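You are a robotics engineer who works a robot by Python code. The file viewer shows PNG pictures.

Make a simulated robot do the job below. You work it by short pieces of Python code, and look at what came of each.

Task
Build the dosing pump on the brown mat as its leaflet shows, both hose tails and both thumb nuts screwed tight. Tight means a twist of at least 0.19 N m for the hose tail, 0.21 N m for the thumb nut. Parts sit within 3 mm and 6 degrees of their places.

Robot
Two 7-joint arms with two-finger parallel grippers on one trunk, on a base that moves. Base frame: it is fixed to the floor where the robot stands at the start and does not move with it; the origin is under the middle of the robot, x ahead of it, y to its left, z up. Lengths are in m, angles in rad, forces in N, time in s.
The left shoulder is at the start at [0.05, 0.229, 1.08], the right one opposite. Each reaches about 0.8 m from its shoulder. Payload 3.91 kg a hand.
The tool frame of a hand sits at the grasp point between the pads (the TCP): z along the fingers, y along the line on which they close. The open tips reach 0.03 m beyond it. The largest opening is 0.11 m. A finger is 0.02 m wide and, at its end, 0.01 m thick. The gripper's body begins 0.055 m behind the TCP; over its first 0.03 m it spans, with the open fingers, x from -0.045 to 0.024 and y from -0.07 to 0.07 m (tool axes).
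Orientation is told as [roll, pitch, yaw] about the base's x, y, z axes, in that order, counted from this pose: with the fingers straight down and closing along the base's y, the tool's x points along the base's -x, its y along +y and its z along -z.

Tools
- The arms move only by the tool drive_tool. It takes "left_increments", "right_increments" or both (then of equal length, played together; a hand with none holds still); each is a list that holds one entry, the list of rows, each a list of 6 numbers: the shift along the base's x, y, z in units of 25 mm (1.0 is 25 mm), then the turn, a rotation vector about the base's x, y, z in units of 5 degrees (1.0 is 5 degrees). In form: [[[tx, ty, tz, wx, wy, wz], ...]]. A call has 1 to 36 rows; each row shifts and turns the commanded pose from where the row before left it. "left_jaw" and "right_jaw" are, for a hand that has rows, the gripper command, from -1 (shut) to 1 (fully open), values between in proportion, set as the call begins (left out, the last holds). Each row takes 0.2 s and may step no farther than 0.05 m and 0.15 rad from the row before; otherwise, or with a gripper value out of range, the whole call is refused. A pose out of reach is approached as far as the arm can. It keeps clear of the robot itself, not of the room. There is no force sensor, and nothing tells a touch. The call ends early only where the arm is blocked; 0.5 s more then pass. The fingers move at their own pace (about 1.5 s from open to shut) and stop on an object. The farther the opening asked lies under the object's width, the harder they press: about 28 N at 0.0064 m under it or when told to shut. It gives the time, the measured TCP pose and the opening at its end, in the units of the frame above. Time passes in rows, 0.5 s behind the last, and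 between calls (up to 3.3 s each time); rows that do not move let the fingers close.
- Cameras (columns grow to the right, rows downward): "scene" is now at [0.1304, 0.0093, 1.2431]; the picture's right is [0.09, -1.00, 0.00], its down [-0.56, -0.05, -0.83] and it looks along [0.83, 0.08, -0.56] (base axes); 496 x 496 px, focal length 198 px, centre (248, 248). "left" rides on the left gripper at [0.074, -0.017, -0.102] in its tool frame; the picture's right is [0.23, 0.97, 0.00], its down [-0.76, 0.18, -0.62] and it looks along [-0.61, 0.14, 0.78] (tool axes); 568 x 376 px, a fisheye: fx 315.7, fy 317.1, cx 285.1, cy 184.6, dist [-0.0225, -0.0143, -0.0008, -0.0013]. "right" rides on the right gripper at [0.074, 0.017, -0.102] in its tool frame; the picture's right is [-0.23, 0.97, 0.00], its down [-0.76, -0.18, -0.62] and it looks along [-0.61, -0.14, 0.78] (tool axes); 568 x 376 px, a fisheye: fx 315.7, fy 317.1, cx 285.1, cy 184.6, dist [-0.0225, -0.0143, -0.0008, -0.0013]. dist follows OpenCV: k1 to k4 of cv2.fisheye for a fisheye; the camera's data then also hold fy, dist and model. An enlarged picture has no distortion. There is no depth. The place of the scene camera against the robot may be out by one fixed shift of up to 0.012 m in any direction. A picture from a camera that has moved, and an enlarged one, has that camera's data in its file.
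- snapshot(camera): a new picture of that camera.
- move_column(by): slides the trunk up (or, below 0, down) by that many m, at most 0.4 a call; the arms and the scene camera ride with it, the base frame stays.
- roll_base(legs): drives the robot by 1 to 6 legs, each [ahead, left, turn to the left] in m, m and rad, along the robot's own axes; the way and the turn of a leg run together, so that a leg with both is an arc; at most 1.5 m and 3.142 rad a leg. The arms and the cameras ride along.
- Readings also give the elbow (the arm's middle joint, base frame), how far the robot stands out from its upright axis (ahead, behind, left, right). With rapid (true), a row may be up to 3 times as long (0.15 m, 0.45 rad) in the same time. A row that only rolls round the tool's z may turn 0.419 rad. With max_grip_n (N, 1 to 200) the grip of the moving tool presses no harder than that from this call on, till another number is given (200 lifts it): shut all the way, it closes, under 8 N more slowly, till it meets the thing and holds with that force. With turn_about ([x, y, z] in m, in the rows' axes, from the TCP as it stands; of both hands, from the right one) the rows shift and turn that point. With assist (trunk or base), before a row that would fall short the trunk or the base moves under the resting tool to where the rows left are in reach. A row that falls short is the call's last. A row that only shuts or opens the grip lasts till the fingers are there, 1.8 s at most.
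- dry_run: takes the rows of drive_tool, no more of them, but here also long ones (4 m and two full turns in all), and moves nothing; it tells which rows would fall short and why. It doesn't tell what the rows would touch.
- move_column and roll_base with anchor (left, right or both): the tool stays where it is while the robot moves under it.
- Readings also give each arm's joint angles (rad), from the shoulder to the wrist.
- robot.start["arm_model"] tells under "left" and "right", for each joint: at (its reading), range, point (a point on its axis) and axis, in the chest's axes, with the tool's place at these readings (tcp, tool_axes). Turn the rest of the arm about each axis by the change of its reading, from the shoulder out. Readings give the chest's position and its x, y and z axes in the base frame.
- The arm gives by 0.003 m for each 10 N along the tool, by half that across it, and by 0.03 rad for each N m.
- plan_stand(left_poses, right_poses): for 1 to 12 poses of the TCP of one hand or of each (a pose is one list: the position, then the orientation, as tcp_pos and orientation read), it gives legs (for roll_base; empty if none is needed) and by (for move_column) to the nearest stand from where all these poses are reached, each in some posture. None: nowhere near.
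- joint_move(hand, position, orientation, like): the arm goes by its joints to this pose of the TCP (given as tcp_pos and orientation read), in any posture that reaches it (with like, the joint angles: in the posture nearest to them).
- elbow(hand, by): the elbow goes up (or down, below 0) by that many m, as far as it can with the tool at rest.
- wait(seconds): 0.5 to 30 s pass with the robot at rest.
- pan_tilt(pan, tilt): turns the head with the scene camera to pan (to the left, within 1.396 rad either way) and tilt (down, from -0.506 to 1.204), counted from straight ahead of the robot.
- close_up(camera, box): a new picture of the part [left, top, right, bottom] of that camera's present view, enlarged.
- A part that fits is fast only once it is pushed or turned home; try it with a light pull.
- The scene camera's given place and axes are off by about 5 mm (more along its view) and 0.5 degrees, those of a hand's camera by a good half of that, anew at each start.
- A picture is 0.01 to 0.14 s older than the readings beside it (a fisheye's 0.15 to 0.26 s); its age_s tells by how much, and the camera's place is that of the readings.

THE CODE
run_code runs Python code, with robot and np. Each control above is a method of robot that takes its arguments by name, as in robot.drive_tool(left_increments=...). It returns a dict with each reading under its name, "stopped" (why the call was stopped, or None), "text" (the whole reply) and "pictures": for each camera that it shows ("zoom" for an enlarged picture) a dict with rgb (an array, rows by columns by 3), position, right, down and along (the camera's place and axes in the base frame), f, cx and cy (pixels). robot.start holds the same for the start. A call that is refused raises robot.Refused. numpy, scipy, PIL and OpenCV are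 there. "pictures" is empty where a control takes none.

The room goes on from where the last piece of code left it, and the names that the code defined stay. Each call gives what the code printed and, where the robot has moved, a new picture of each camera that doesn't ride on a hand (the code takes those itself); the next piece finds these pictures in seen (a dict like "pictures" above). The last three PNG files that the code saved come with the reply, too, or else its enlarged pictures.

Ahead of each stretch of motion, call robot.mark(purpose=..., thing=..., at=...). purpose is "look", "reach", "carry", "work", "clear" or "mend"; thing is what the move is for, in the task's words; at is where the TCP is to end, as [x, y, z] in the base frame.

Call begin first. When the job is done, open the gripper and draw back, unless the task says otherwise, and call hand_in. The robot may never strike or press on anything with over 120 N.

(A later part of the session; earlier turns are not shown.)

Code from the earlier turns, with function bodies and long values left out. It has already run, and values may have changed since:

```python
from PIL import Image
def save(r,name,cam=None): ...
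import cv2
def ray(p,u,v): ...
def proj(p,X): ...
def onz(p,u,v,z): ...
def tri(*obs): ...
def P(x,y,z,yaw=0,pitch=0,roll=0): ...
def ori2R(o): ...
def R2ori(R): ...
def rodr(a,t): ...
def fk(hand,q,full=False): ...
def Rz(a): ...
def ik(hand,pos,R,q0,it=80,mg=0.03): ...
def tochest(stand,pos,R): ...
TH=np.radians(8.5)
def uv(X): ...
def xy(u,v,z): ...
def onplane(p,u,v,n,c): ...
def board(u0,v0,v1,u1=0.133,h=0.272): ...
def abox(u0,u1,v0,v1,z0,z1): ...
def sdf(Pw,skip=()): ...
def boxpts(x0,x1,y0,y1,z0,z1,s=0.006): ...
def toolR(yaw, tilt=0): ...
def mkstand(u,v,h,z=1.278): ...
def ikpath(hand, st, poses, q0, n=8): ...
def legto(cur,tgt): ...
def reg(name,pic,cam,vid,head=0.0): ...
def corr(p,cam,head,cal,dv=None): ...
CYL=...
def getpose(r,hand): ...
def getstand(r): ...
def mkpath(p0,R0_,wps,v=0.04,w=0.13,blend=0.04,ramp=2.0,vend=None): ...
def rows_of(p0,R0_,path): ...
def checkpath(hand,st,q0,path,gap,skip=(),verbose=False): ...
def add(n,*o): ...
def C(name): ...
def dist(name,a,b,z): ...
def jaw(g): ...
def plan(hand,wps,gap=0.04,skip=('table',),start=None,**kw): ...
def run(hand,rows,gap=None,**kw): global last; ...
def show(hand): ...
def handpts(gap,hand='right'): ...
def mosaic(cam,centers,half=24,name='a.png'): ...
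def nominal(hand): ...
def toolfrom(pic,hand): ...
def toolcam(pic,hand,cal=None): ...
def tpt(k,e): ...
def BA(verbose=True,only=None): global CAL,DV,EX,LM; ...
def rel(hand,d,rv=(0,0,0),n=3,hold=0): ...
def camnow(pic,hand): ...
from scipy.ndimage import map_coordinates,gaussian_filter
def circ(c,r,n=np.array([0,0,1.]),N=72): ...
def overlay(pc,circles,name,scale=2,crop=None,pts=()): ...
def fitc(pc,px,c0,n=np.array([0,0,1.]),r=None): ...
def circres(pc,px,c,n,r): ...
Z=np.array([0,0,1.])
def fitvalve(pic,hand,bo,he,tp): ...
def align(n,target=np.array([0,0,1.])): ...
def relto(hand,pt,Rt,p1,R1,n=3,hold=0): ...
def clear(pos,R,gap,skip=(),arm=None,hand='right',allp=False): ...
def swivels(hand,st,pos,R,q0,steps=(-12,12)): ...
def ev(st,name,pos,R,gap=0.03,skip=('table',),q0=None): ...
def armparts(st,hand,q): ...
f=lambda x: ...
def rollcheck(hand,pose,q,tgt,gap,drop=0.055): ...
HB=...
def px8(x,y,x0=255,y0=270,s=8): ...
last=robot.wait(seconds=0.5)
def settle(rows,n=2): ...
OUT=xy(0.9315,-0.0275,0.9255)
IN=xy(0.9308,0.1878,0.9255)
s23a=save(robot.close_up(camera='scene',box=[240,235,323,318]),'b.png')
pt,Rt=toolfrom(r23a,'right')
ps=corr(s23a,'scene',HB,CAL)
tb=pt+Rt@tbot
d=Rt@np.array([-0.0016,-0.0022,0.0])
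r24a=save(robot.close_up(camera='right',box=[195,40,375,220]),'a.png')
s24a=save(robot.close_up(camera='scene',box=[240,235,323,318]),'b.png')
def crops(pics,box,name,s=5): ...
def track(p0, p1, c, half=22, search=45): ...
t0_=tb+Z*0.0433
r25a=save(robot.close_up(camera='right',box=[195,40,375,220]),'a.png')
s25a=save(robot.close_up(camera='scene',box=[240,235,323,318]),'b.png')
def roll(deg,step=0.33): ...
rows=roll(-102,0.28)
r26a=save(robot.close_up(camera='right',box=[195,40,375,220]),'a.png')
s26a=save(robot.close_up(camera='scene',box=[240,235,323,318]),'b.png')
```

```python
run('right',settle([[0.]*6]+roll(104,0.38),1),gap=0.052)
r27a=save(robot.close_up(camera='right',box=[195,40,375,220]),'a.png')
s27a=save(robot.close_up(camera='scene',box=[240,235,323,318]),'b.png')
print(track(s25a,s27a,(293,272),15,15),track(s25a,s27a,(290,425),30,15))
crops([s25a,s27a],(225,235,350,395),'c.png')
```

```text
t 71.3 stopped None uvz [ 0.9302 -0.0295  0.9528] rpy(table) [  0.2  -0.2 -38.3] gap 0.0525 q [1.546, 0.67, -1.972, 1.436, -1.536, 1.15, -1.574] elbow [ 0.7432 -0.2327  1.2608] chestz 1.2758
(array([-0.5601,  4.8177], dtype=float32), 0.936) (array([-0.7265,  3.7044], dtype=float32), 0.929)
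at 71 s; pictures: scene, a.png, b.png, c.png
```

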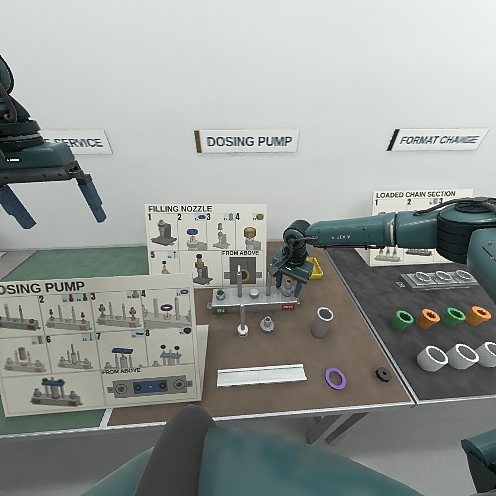

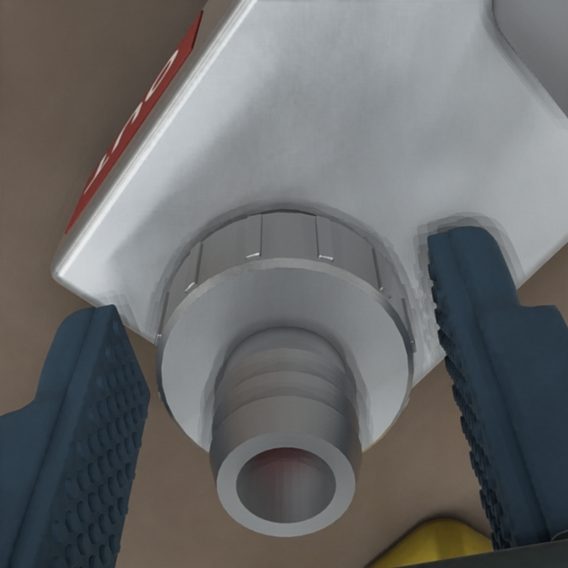

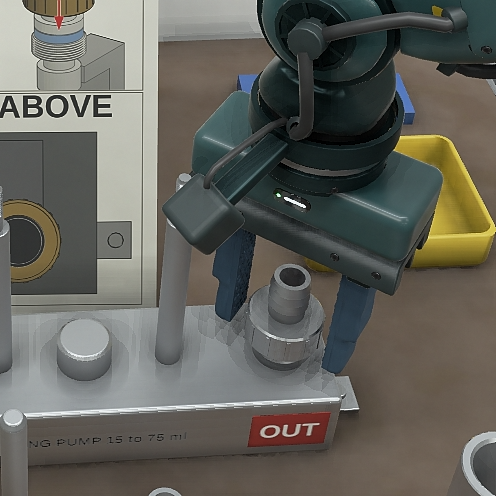

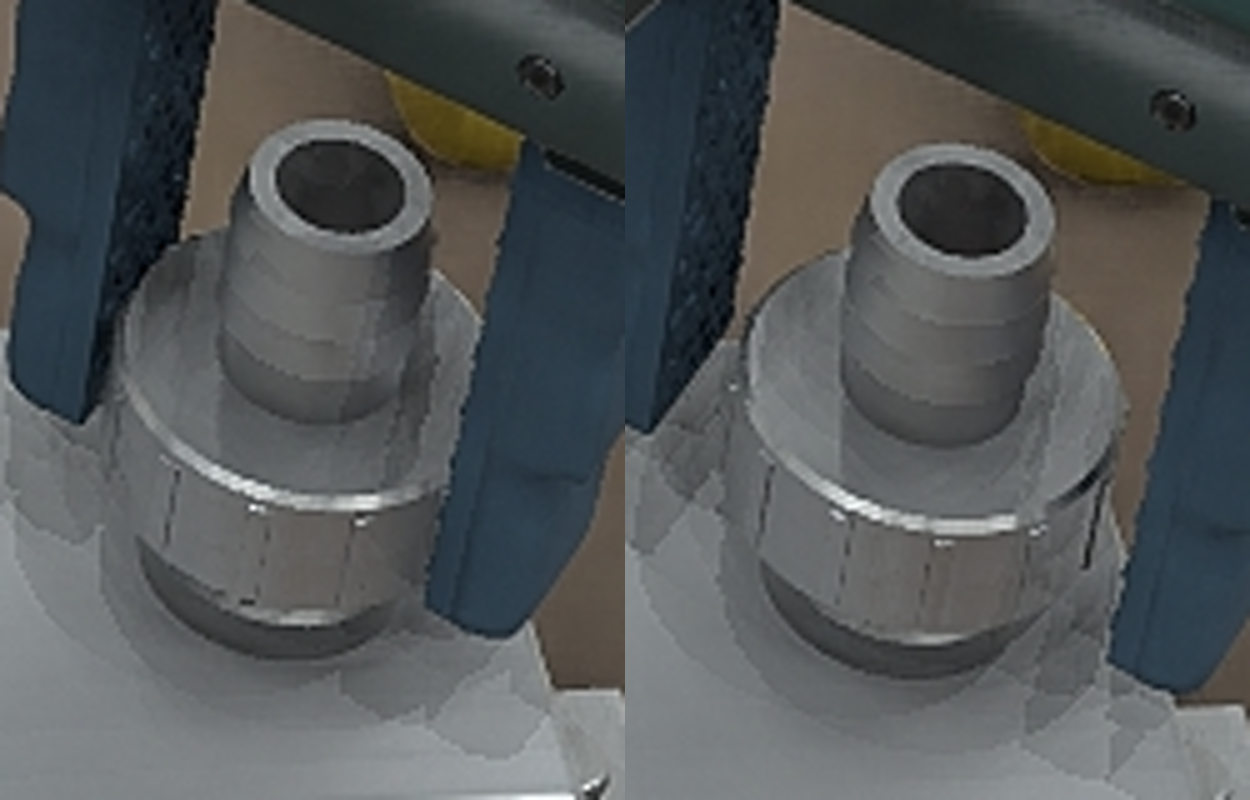

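```python
def unwrap(pic,c,r,z0,z1,a0=-50,a1=70,da=0.25):
    tc=toolcam(pic,'right');A=np.radians(np.arange(a0,a1,da));zs=np.linspace(z0,z1,12);g=cv2.cvtColor(pic['rgb'],cv2.COLOR_RGB2GRAY).astype(float)
    X=np.stack([c[0]+r*np.cos(A)[None]+0*zs[:,None],c[1]+r*np.sin(A)[None]+0*zs[:,None],zs[:,None]+0*A[None]],-1)-tc['position']
    x,y,z=X@tc['right'],X@tc['down'],X@tc['along']
    return np.degrees(A),map_coordinates(g,[tc['cy']+tc['f']*y/z,tc['cx']+tc['f']*x/z],order=1)
def ribphase(pic,c=(0,0),zc=0.024):
    A,I=unwrap(pic,c,0.0207,zc-0.003,zc+0.003);m=I.mean(0);e=np.abs(m-gaussian_filter(m,6));e=np.minimum(e,np.percentile(e,96))
    f=(e*np.exp(1j*np.radians(A*12))).sum()/e.sum();return round(float(np.degrees(np.angle(f))/12),1),round(float(abs(f)),2)
for p_ in (r24a,r25a,r26a,r27a):print(ribphase(p_))
def yawT(): return float(np.degrees(R2ori(Rz(TH).T@getpose(last,'right')[1])[2]))
def quiet(rows,**kw):
    global last
    last=robot.drive_tool(right_increments=[rows],**kw)
    if last['stopped']: print('STOPPED',last['stopped'])
    return last
def hz(box=(195,40,375,220)): return robot.close_up(camera='right',box=list(box))['pictures']['zoom']
def sz(box): return robot.close_up(camera='scene',box=list(box))['pictures']['zoom']
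HIST=[]
def stroke(deg=104,grip=20,first=False,opengap=0.052):
    if not first: quiet([[0.]*6]+roll(deg,0.38),right_jaw=jaw(opengap))
    quiet([[0.]*6],right_jaw=-1.0,max_grip_n=grip);a=hz();y0=yawT();g0=last['right_finger_gap']
    quiet(roll(-deg,0.3)+[[0.]*6]);b=hz();y1=yawT()
    HIST.append((a,b));print('t',last['t'],'yaw %.1f -> %.1f'%(y0,y1),'gap',g0,last['right_finger_gap'],'ribs',ribphase(a),ribphase(b),uv(getpose(last,'right')[0]))
    return a,b
def sheet(pairs,name='a.png',box=(130,170,430,330),s=2):
    Image.fromarray(np.concatenate([np.concatenate([cv2.resize(p['rgb'][box[1]:box[3],box[0]:box[2]],None,fx=s,fy=s,interpolation=cv2.INTER_CUBIC) for p in pr],1) for pr in pairs],0)).save(name)
stroke(first=True)
sheet(HIST[-1:])
```

```text
(14.9, 0.49)
(13.7, 0.51)
(14.4, 0.52)
(2.6, 0.56)
t 74.8 yaw -38.3 -> -142.1 gap 0.0409 0.0409 ribs (0.3, 0.55) (0.6, 0.57) [ 0.9321 -0.0286  0.9513]
at 75 s; pictures: scene, a.png
```

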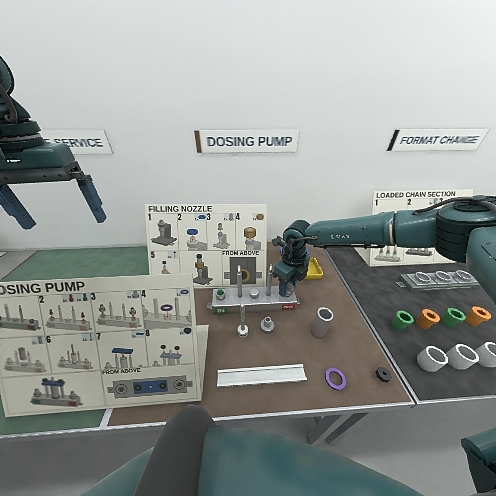

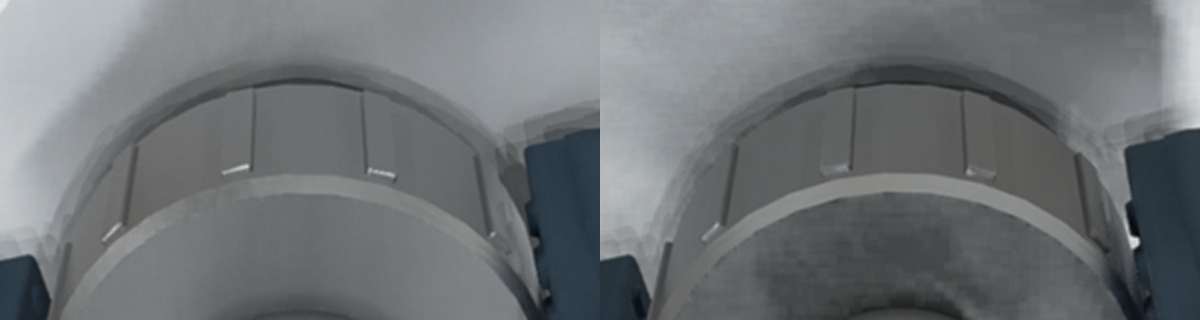

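```python
def dphi(a,b): return (ribphase(b)[0]-ribphase(a)[0]+15)%30-15
def strokes(n,**kw):
    k0=len(HIST)
    for i in range(n):
        a,b=stroke(**kw)
        if last['stopped'] or abs(dphi(a,b))>2.0: print('slip',dphi(a,b));break
    sheet(HIST[k0:][-4:])
strokes(4)
s28a=save(robot.close_up(camera='scene',box=[240,235,323,318]),'b.png')
```

```text
t 80.1 yaw -38.2 -> -142.4 gap 0.0396 0.0396 ribs (13.8, 0.43) (-14.7, 0.45) [ 0.9315 -0.0285  0.9508]
t 85.4 yaw -38.0 -> -142.1 gap 0.0408 0.0408 ribs (-1.7, 0.57) (-1.3, 0.6) [ 0.9296 -0.0296  0.9508]
t 90.7 yaw -38.2 -> -142.2 gap 0.0396 0.0393 ribs (12.8, 0.48) (14.3, 0.49) [ 0.9311 -0.0292  0.9509]
t 95.9 yaw -38.4 -> -142.6 gap 0.0411 0.0411 ribs (-1.6, 0.56) (-1.6, 0.57) [ 0.9309 -0.0298  0.9504]
at 96 s; pictures: scene, a.png, b.png
```

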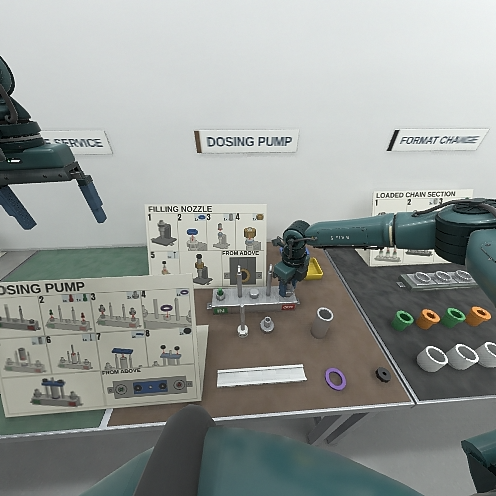

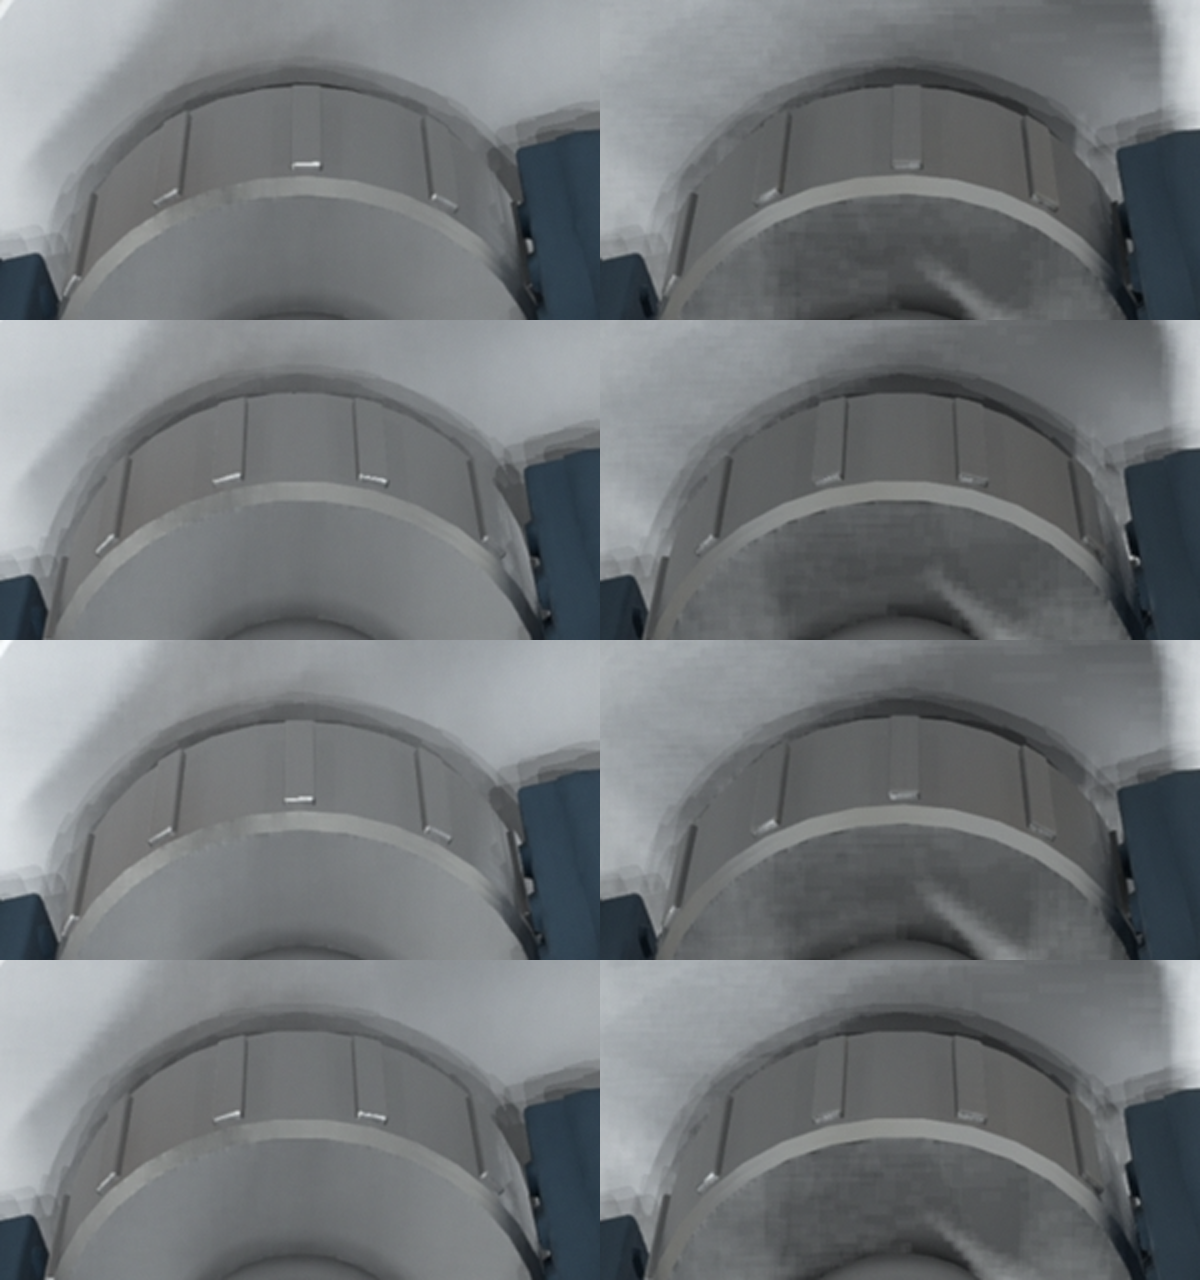

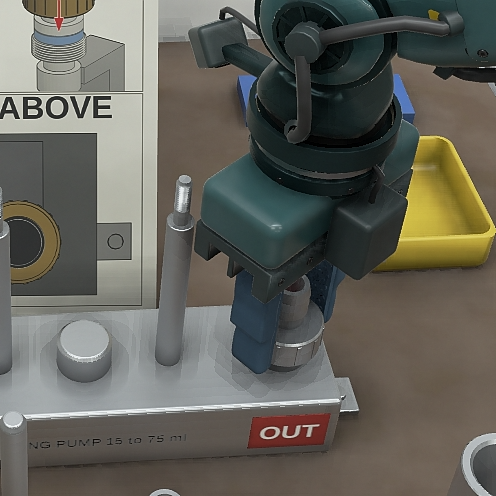

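```python
strokes(4)
s29a=save(robot.close_up(camera='scene',box=[240,235,323,318]),'b.png')
crops([s26a,s28a,s29a],(225,265,350,395),'c.png',s=4)
```

```text
t 101.2 yaw -38.3 -> -142.3 gap 0.0398 0.0396 ribs (12.7, 0.5) (14.2, 0.53) [ 0.9311 -0.0299  0.9507]
t 106.6 yaw -38.4 -> -142.2 gap 0.0408 0.0408 ribs (-1.5, 0.54) (-1.5, 0.56) [ 0.9301 -0.0294  0.9507]
t 111.7 yaw -38.1 -> -142.1 gap 0.0399 0.0396 ribs (11.6, 0.55) (13.0, 0.57) [ 0.9305 -0.029   0.9507]
t 117.0 yaw -38.2 -> -142.6 gap 0.0409 0.0409 ribs (-2.5, 0.58) (-2.6, 0.6) [ 0.9309 -0.03    0.9507]
at 117 s; pictures: scene, a.png, b.png, c.png
```

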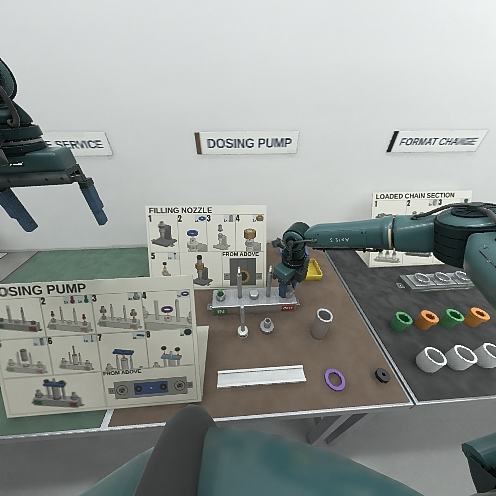

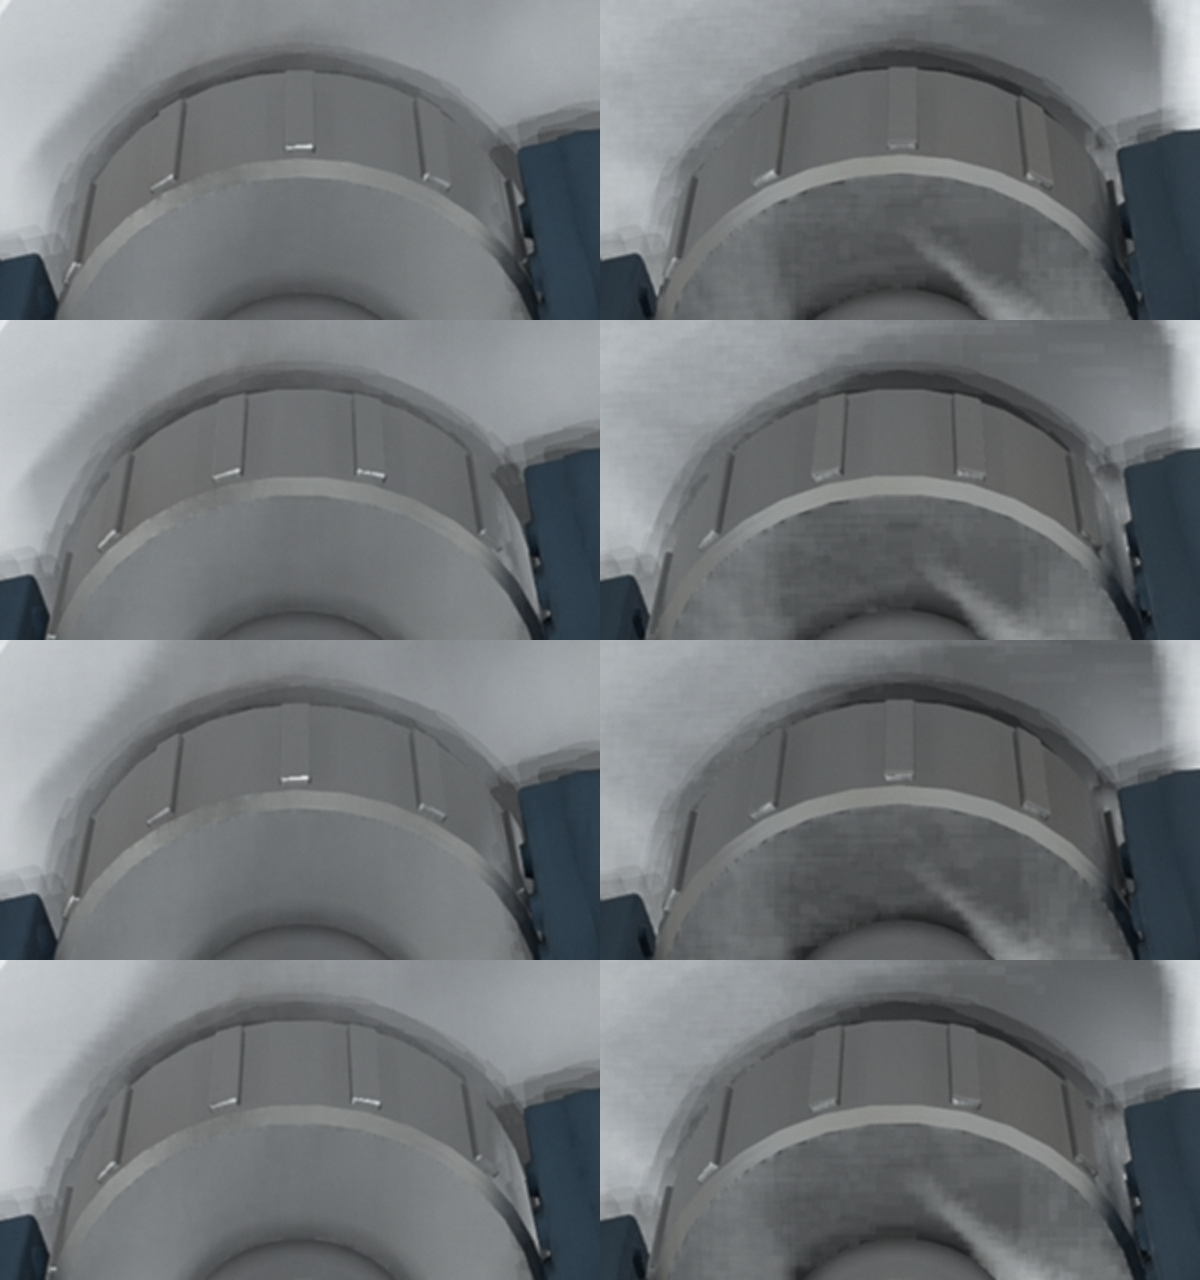

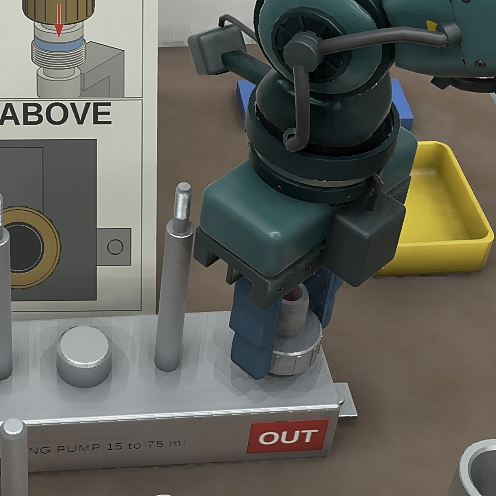

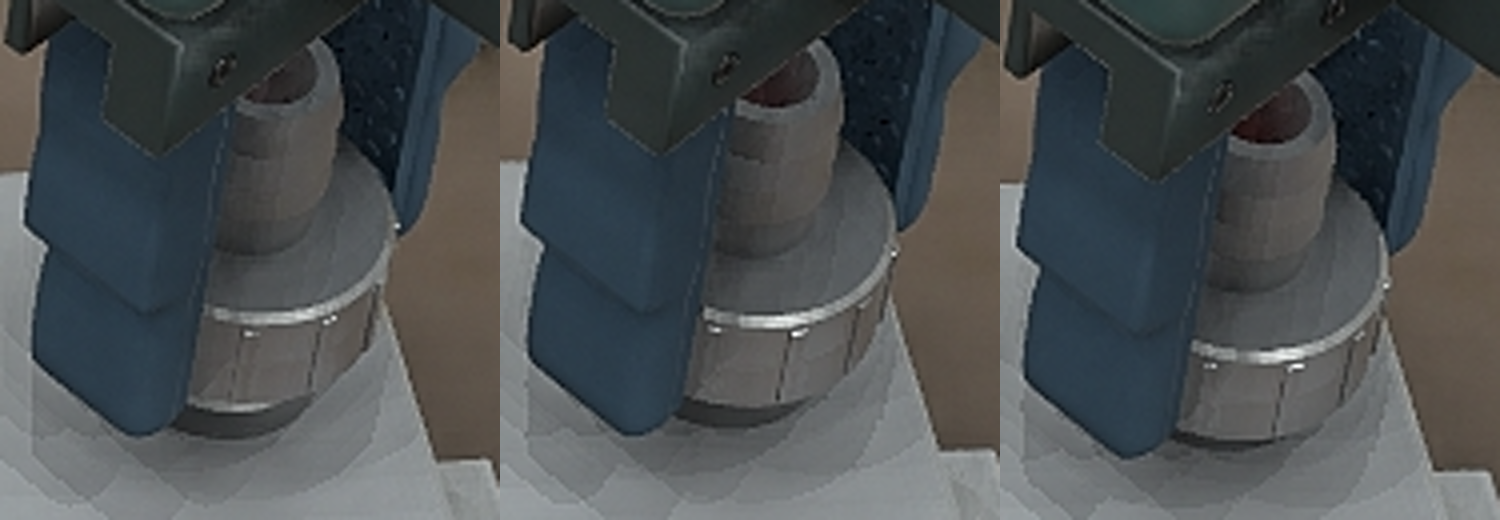

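```python
quiet([[0.]*6]+roll(104,0.38)+rel('right',[0,0,-0.003],n=1),right_jaw=jaw(0.052))
a,b=stroke(first=True)
if abs(dphi(a,b))<=2.0 and not last['stopped']: strokes(4)
sheet(HIST[-4:])
s30a=save(robot.close_up(camera='scene',box=[240,235,323,318]),'b.png')
```

```text
t 122.5 yaw -38.1 -> -142.1 gap 0.0399 0.0406 ribs (10.6, 0.55) (3.7, 0.67) [ 0.931  -0.0293  0.9482]
at 123 s; pictures: scene, a.png, b.png
```

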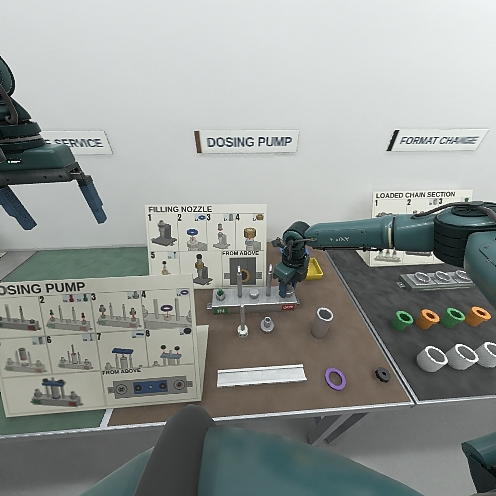

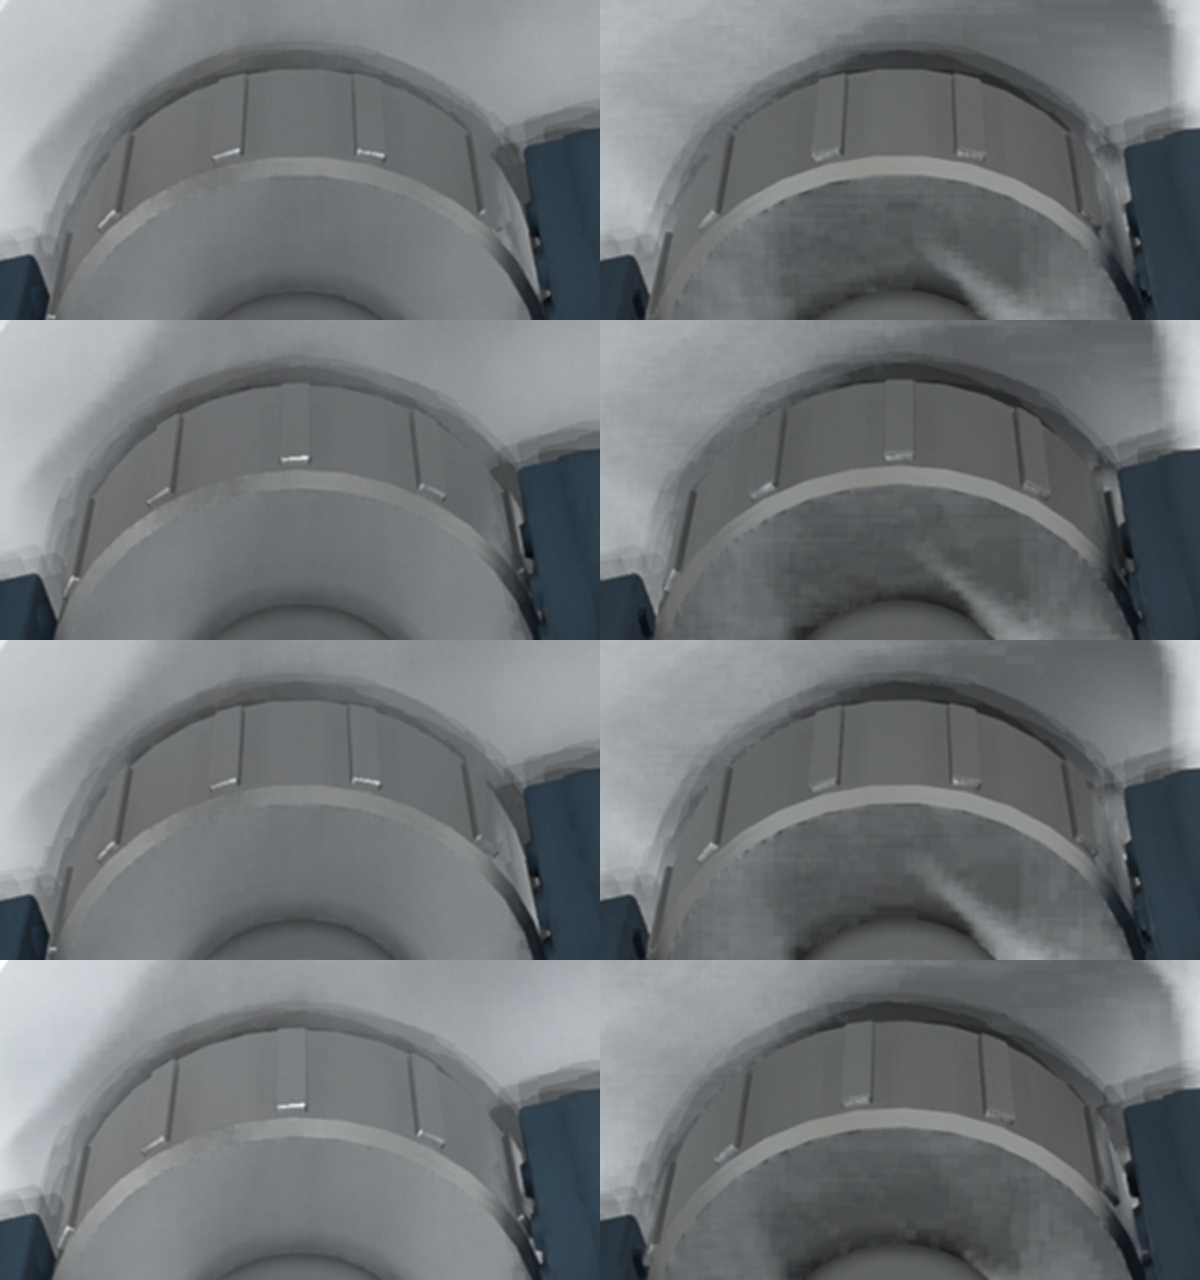

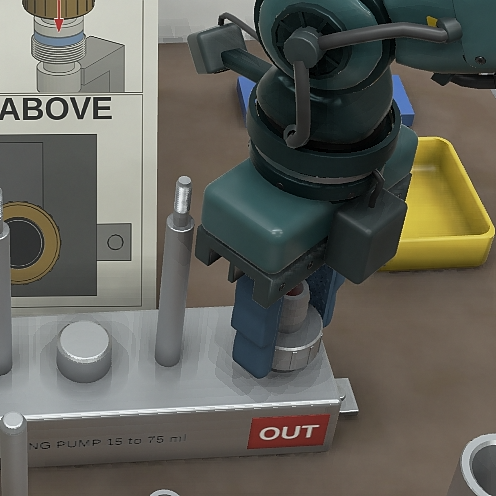

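```python
pl=hz((0,0,300,300));yl=yawT();q7l=last['right_joint angles'][6]
quiet([[0.]*6],right_jaw=jaw(0.052));pu=hz((0,0,300,300));o1=hz();print('loaded',yl,q7l,'free',yawT(),last['right_joint angles'][6],'ribs',ribphase(o1))
quiet(roll(40,0.38))
quiet([[0.]*6],right_jaw=-1.0,max_grip_n=200);a=hz();y0=yawT();print('closed',y0,ribphase(a),last['right_finger_gap'])
quiet(roll(-20,0.12));b=hz();y1=yawT();print('turned',y1,ribphase(b),last['right_finger_gap'])
sheet([(o1,a),(a,b)])
```

```text
loaded -142.11375782450796 0.232 free -142.3429409425603 0.236 ribs (2.4, 0.68)
closed -102.23589528340261 (13.2, 0.57) 0.0396
turned -122.17482655395531 (-3.6, 0.6) 0.0407
at 126 s; pictures: scene, a.png
```

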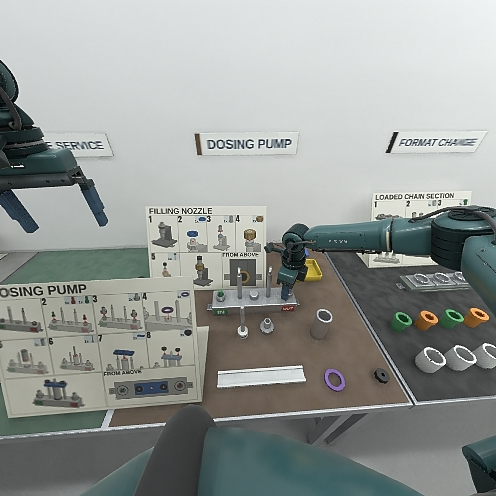

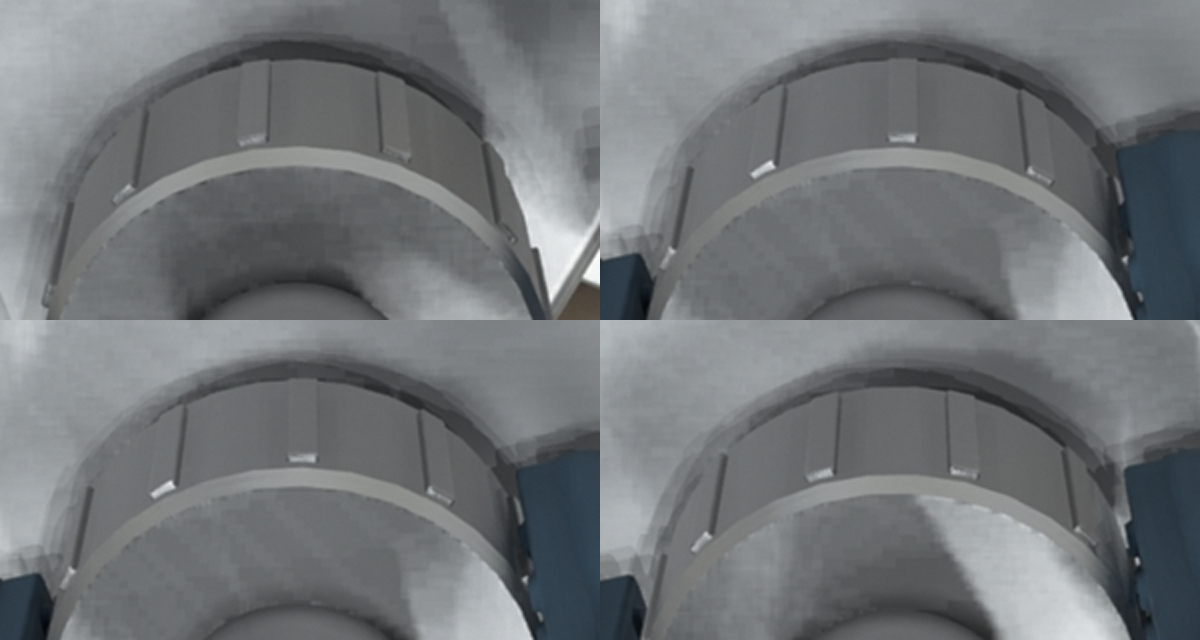

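```python
def hs(): return robot.snapshot(camera='right')['pictures']['right']
pl=hz((0,0,240,240));pl2=hz((340,0,568,200));yl=yawT();q7l=last['right_joint angles'][6]
robot.mark(purpose='clear',thing='hose tail on the OUT port',at=[float(a) for a in OUT+[0,0,0.09]])
quiet([[0.]*6],right_jaw=jaw(0.062));pu=hz((0,0,240,240));pu2=hz((340,0,568,200));o1=hz();print('loaded',yl,q7l,'free',yawT(),last['right_joint angles'][6],'ribs',ribphase(o1))
def rigid(p0,p1):
    g0,g1=[cv2.cvtColor(p['rgb'],cv2.COLOR_RGB2GRAY) for p in(p0,p1)]
    k=cv2.goodFeaturesToTrack(g0,40,0.03,15);k1,st_,er=cv2.calcOpticalFlowPyrLK(g0,g1,k,None,winSize=(25,25));return np.c_[k[:,0],(k1-k)[:,0]].round(1)
print(rigid(pl,pu)[:8]);print(pl['f'])
Image.fromarray(np.concatenate([pl['rgb'],pu['rgb']],1)).save('a.png');save({'z':o1},'b.png')
CYL.pop('red');CYL['tailOUT']=(0.9315,-0.029,0.9,0.933,0.0215);CYL['barbOUT']=(0.9315,-0.029,0.9,0.96,0.0105)
for yaw in (-60,-75,-90,-105,-120):
    print(yaw,clear(LM['tailL']*[1,1,0]+[0,0,0.8935],toolR(yaw),0.058,('table','tailL')))
for yaw in (-30,-35,-38,-142,-145,-150):
    print('IN',yaw,clear(IN+[0,0,0.022],toolR(yaw),0.052,('table','body','green')))
```

```text
loaded -122.17482655395531 -0.119 free -122.17482655395531 -0.117 ribs (-6.5, 0.66)
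[[524.  499.    0.1  -0.2]
 [379.  551.    5.6   2.7]
 [311.  536.   -0.7   0.8]
 [556.  458.  -16.1  10.6]
 [267.  513.    0.2   2.9]
 [451.  471.   -6.   -3.1]
 [365.  560.    1.8   0.7]
 [282.  501.   -0.3   3. ]]
235.5
-60 [(-0.0075, 'cam', 'piston'), (0.0122, 'bracket', 'piston'), (0.0128, 'fing', 'body')]
-75 [(-0.007, 'cam', 'piston'), (0.0107, 'fing', 'body'), (0.0125, 'bracket', 'piston')]
-90 [(0.0084, 'cam', 'piston'), (0.012, 'fing', 'body'), (0.0222, 'bracket', 'piston')]
-105 [(0.0107, 'fing', 'body'), (0.0229, 'cam', 'rodL'), (0.0254, 'cam', 'rodLt')]
-120 [(0.0077, 'cam', 'rodL'), (0.0102, 'cam', 'rodLt'), (0.0128, 'fing', 'body')]
IN -30 [(0.0008, 'body', 'rodL'), (0.0033, 'body', 'rodLt'), (0.0151, 'fing', 'rodL')]
IN -35 [(0.005, 'body', 'rodL'), (0.0075, 'body', 'rodLt'), (0.0185, 'fing', 'rodL')]
IN -38 [(0.0078, 'body', 'rodL'), (0.0103, 'body', 'rodLt'), (0.0183, 'body2', 'rodL')]
IN -142 [(0.0057, 'body', 'rodL'), (0.0082, 'body', 'rodLt'), (0.0191, 'fing', 'rodL')]
IN -145 [(0.003, 'body', 'rodL'), (0.0055, 'body', 'rodLt'), (0.0169, 'fing', 'rodL')]
IN -150 [(-0.001, 'body', 'rodL'), (0.0015, 'body', 'rodLt'), (0.0137, 'fing', 'rodL')]
at 127 s; pictures: scene, a.png, b.png
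```

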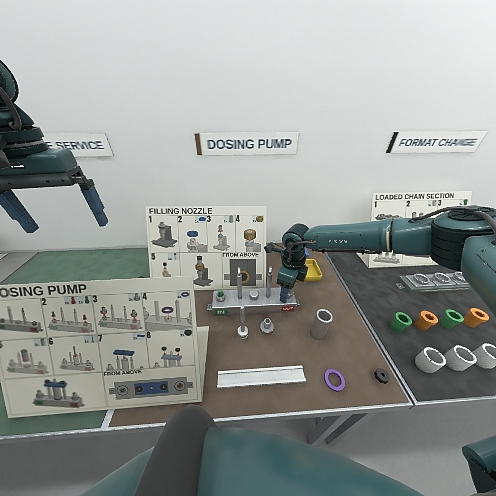

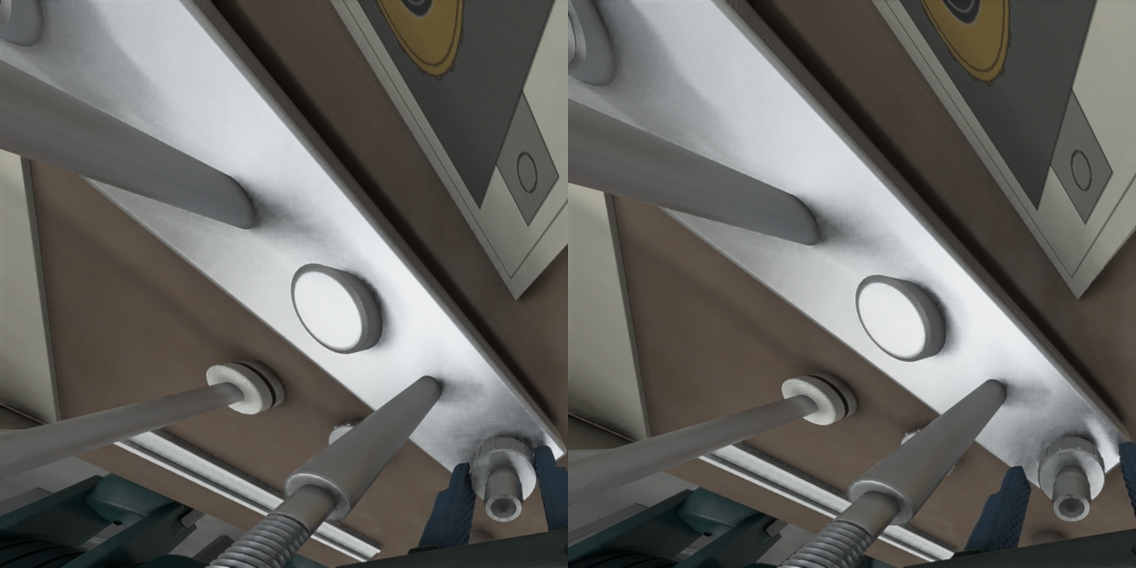

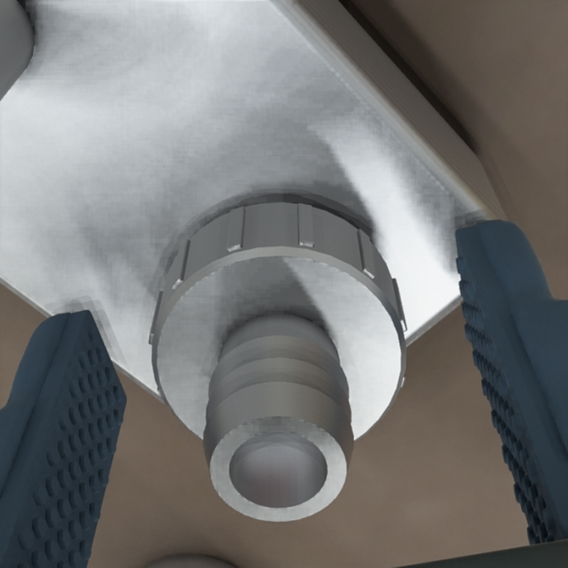

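```python
ptl=LM['tailL']*[1,1,0]+[0,0,0.8935]
for yaw in (-10,0,15,30,45):
    print(yaw,clear(ptl,toolR(yaw),0.058,('table','tailL')))
p0,Rr=getpose(last,'right');Rt1=toolR(30)
wps=[(p0+xy(0,-0.004,0.03),toolR(-105),0.025),(p0+xy(0,-0.008,0.065),toolR(-85),0.03),(xy(0.85,0.02,1.01),Rt1),(ptl+[0,0,0.048],Rt1,0.03)]
rows=plan('right',wps,gap=0.062,skip=('table','body','tailOUT','tailL'))
```

```text
-10 [(0.0077, 'body', 'piston'), (0.0209, 'fing', 'piston'), (0.0255, 'collar', 'piston')]
0 [(0.011, 'body', 'piston'), (0.0201, 'fing', 'piston'), (0.026, 'collar', 'piston')]
15 [(0.0119, 'body', 'piston'), (0.0209, 'fing', 'piston'), (0.0264, 'collar', 'piston')]
30 [(0.0078, 'body', 'piston'), (0.0208, 'fing', 'piston'), (0.026, 'fing', 'body')]
45 [(0.013, 'body', 'piston'), (0.018, 'fing', 'body'), (0.0258, 'collar', 'piston')]
rows 25 ik err 0.0002 q [ 1.49  0.59 -1.95  1.72 -1.71  1.16 -2.36] [(0.0043, 11, ('fing', 'rodR')), (0.0062, 11, ('fing', 'rodRt')), (0.0078, 24, ('body', 'piston')), (0.0191, 24, ('fing', 'piston')), (0.0196, 0, ('fing', 'barbOUT'))]
dry: every row is in reach
at 127 s; pictures: scene
```

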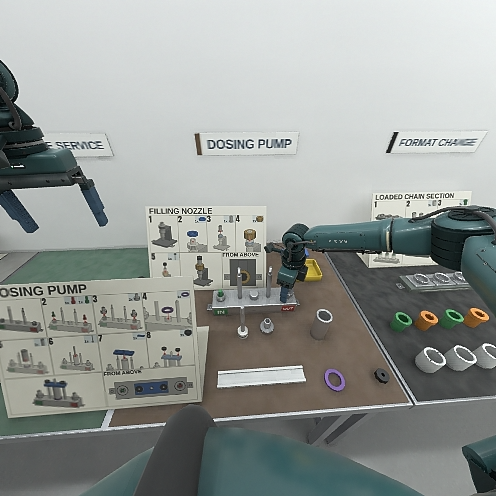

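```python
Rt1=toolR(-104)
wps=[(p0+xy(0,-0.003,0.058),toolR(-108),0.025),(xy(0.86,-0.02,1.012),Rt1),(ptl+[0,0,0.105],Rt1),(ptl+[0,0,0.045],Rt1,0.025)]
rows=plan('right',wps,gap=0.056,skip=('table','body','tailOUT','tailL'))
robot.mark(purpose='reach',thing='second hose tail',at=[float(a) for a in ptl])
run('right',settle(rows),gap=0.056)
r31a=save(robot.close_up(camera='right',box=[195,20,375,200]),'a.png')
s31a=save(robot.close_up(camera='scene',box=[225,262,308,345]),'b.png')
```

```text
rows 11 ik err 0.0001 q [ 1.49  0.59 -1.96  1.72 -1.72  1.15 -0.02] [(0.0135, 3, ('fing', 'barbOUT')), (0.0255, 0, ('body', 'rodR')), (0.0264, 6, ('body', 'rodRt')), (0.0292, 0, ('collar', 'rodRt')), (0.0292, 10, ('cam', 'rodLt'))]
dry: every row is in reach
t 129.5 stopped None uvz [0.842  0.0491 0.9394] rpy(table) [   0.     0.2 -104.4] gap 0.0557 q [1.504, 0.59, -1.977, 1.723, -1.702, 1.14, -0.009] elbow [ 0.7507 -0.2096  1.2576] chestz 1.2825
at 130 s; pictures: scene, a.png, b.png
```

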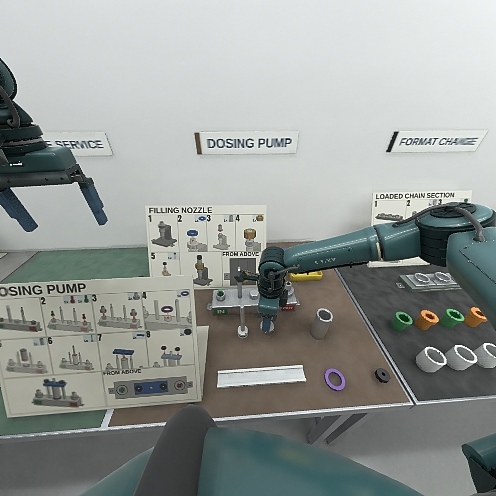

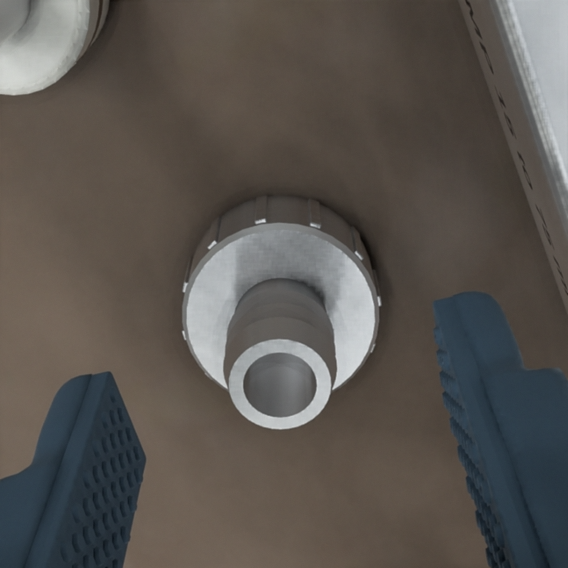

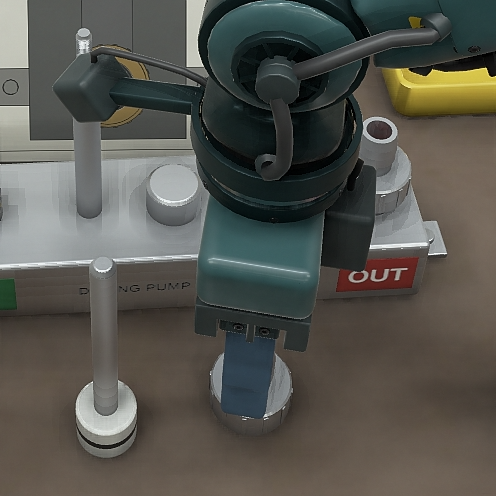

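```python
tc=toolcam(r31a,'right');pt,Rt=toolfrom(r31a,'right');print(uv(pt))
b0=[(229,384),(280,339),(331,383),(280,429),(244,352),(316,352),(316,416),(244,416)]
for z in(0.034,0.036,0.038):print(fitc(tc,b0,np.array([0,0,z])))
cb=fitc(tc,b0,np.array([0,0,0.0355]))[0]
ps=corr(s31a,'scene',HB,CAL);top=pt+Rt@cb
tips=[pt+Rt@np.array([sx*0.01,sy*(0.0285+t_),0.0312]) for sx in(-1,1) for sy in(-1,) for t_ in(0,0.01)]
overlay(ps,[(top-Z*0.027,0.0203),(top-Z*0.0433,0.0203)],'b.png',scale=6,crop=(190,320,320,450),pts=tips)
print([ (np.degrees(np.arctan2(*(onz(tc,*px,0.0355+0.028)-cb)[1::-1])).round(1)) for px in[(261,221),(315,225),(212,245),(358,255)]])
```

```text
[0.8421 0.0492 0.9405]
(array([-0.0014, -0.0005,  0.034 ]), np.float64(0.009351399593761973), 2.3390919948938077e-05)
(array([-0.0025, -0.0008,  0.036 ]), np.float64(0.00948555375912519), 2.3726470204998157e-05)
(array([-0.0037, -0.0011,  0.038 ]), np.float64(0.00961970792488432), 2.4062002443677247e-05)
[np.float64(2.9), np.float64(32.2), np.float64(-27.4), np.float64(61.6)]
at 130 s; pictures: b.png
```

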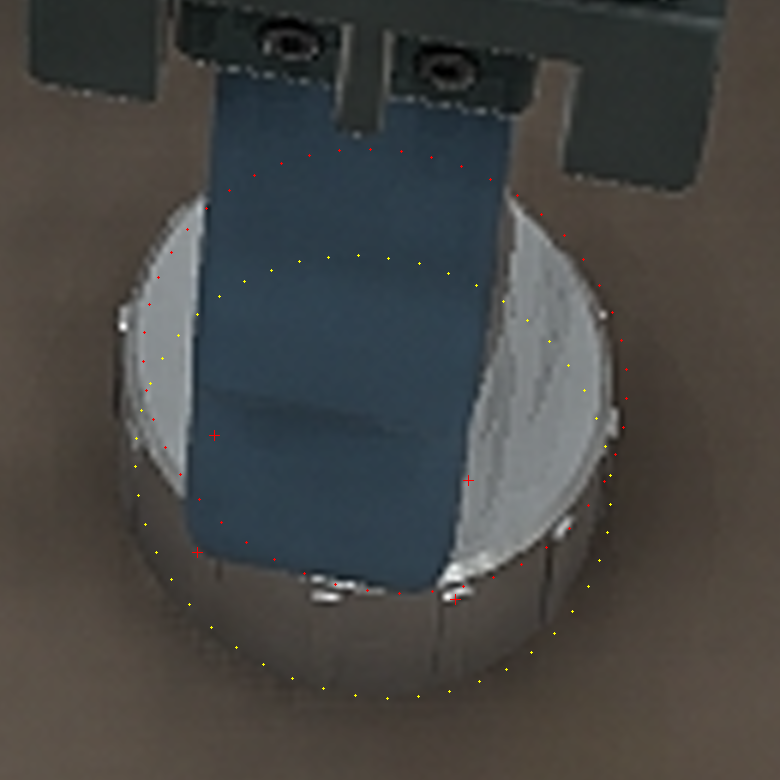

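```python
d=Rt@np.array([-0.0018,-0.0007,0.0455])
run('right',rel('right',d,n=4,hold=1))
run('right',[[0]*6],gap=0)
r32a=save(robot.close_up(camera='right',box=[195,40,375,220]),'a.png')
s32a=save(robot.close_up(camera='scene',box=[225,262,308,345]),'b.png')
```

```text
t 130.7 stopped None uvz [0.8416 0.0461 0.8943] rpy(table) [   0.     0.2 -104.4] gap 0.0557 q [1.414, 0.559, -2.004, 1.642, -1.761, 1.07, -0.017] elbow [ 0.7512 -0.1997  1.2295] chestz 1.2826
t 131.8 stopped None uvz [0.8413 0.0459 0.8943] rpy(table) [  -0.1    0.1 -104.2] gap 0.0407 q [1.414, 0.559, -2.002, 1.642, -1.761, 1.07, -0.023] elbow [ 0.7512 -0.1997  1.2295] chestz 1.2825
at 132 s; pictures: scene, a.png, b.png
```

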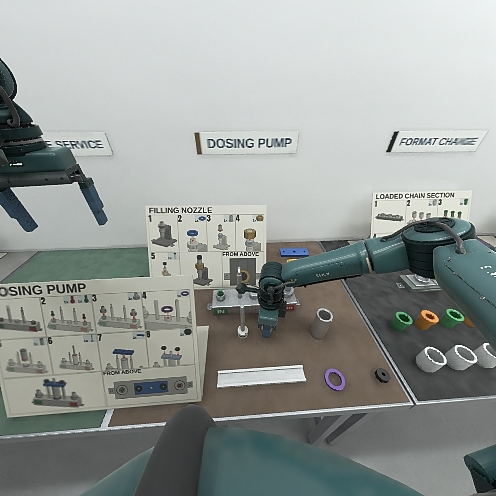

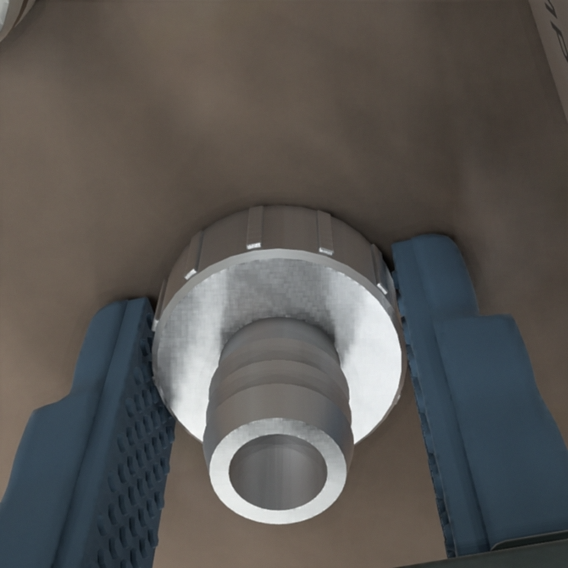

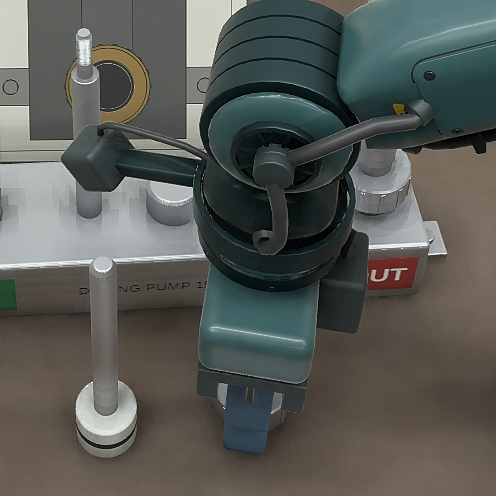

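```python
CYL.pop('tailL')
tbot=np.array([0.0,-0.0003,0.0325]);Ri=toolR(-42,0);pi_=IN+[0,0,0.013]-Ri@tbot
p0,Rr=getpose(last,'right')
wps=[(p0+[0,0,0.12],Rr,0.035),(xy(0.87,0.075,1.09),Rr),(xy(0.928,0.19,1.095),toolR(-70)),(pi_+[0,0,0.06],Ri,0.03),(pi_,Ri,0.02)]
rows=plan('right',wps,gap=0.04,skip=('table','body','green'))
path=mkpath(p0,Rr,wps);print([round(min(d[0] for d in sdf(np.array([p-[0,0,0.024]]),('table','green','body')).values())-0.023,3) for p,R in path])
```

```text
rows 19 ik err 0.0001 q [ 1.46  0.08 -1.83  1.   -1.52  1.29 -1.35] [(0.0132, 17, ('body', 'rodLt')), (0.0186, 17, ('body2', 'rodLt')), (0.0193, 18, ('body', 'rodL')), (0.0236, 8, ('fing', 'rodLt')), (0.0245, 15, ('fing', 'rodL'))]
dry: every row is in reach
[np.float64(0.048), np.float64(0.048), np.float64(0.048), np.float64(0.047), np.float64(0.043), np.float64(0.05), np.float64(0.047), np.float64(0.029), np.float64(0.019), np.float64(0.023), np.float64(0.035), np.float64(0.038), np.float64(0.035), np.float64(0.034), np.float64(0.031), np.float64(0.031), np.float64(0.031), np.float64(0.031), np.float64(0.031)]
at 132 s; pictures: scene
```

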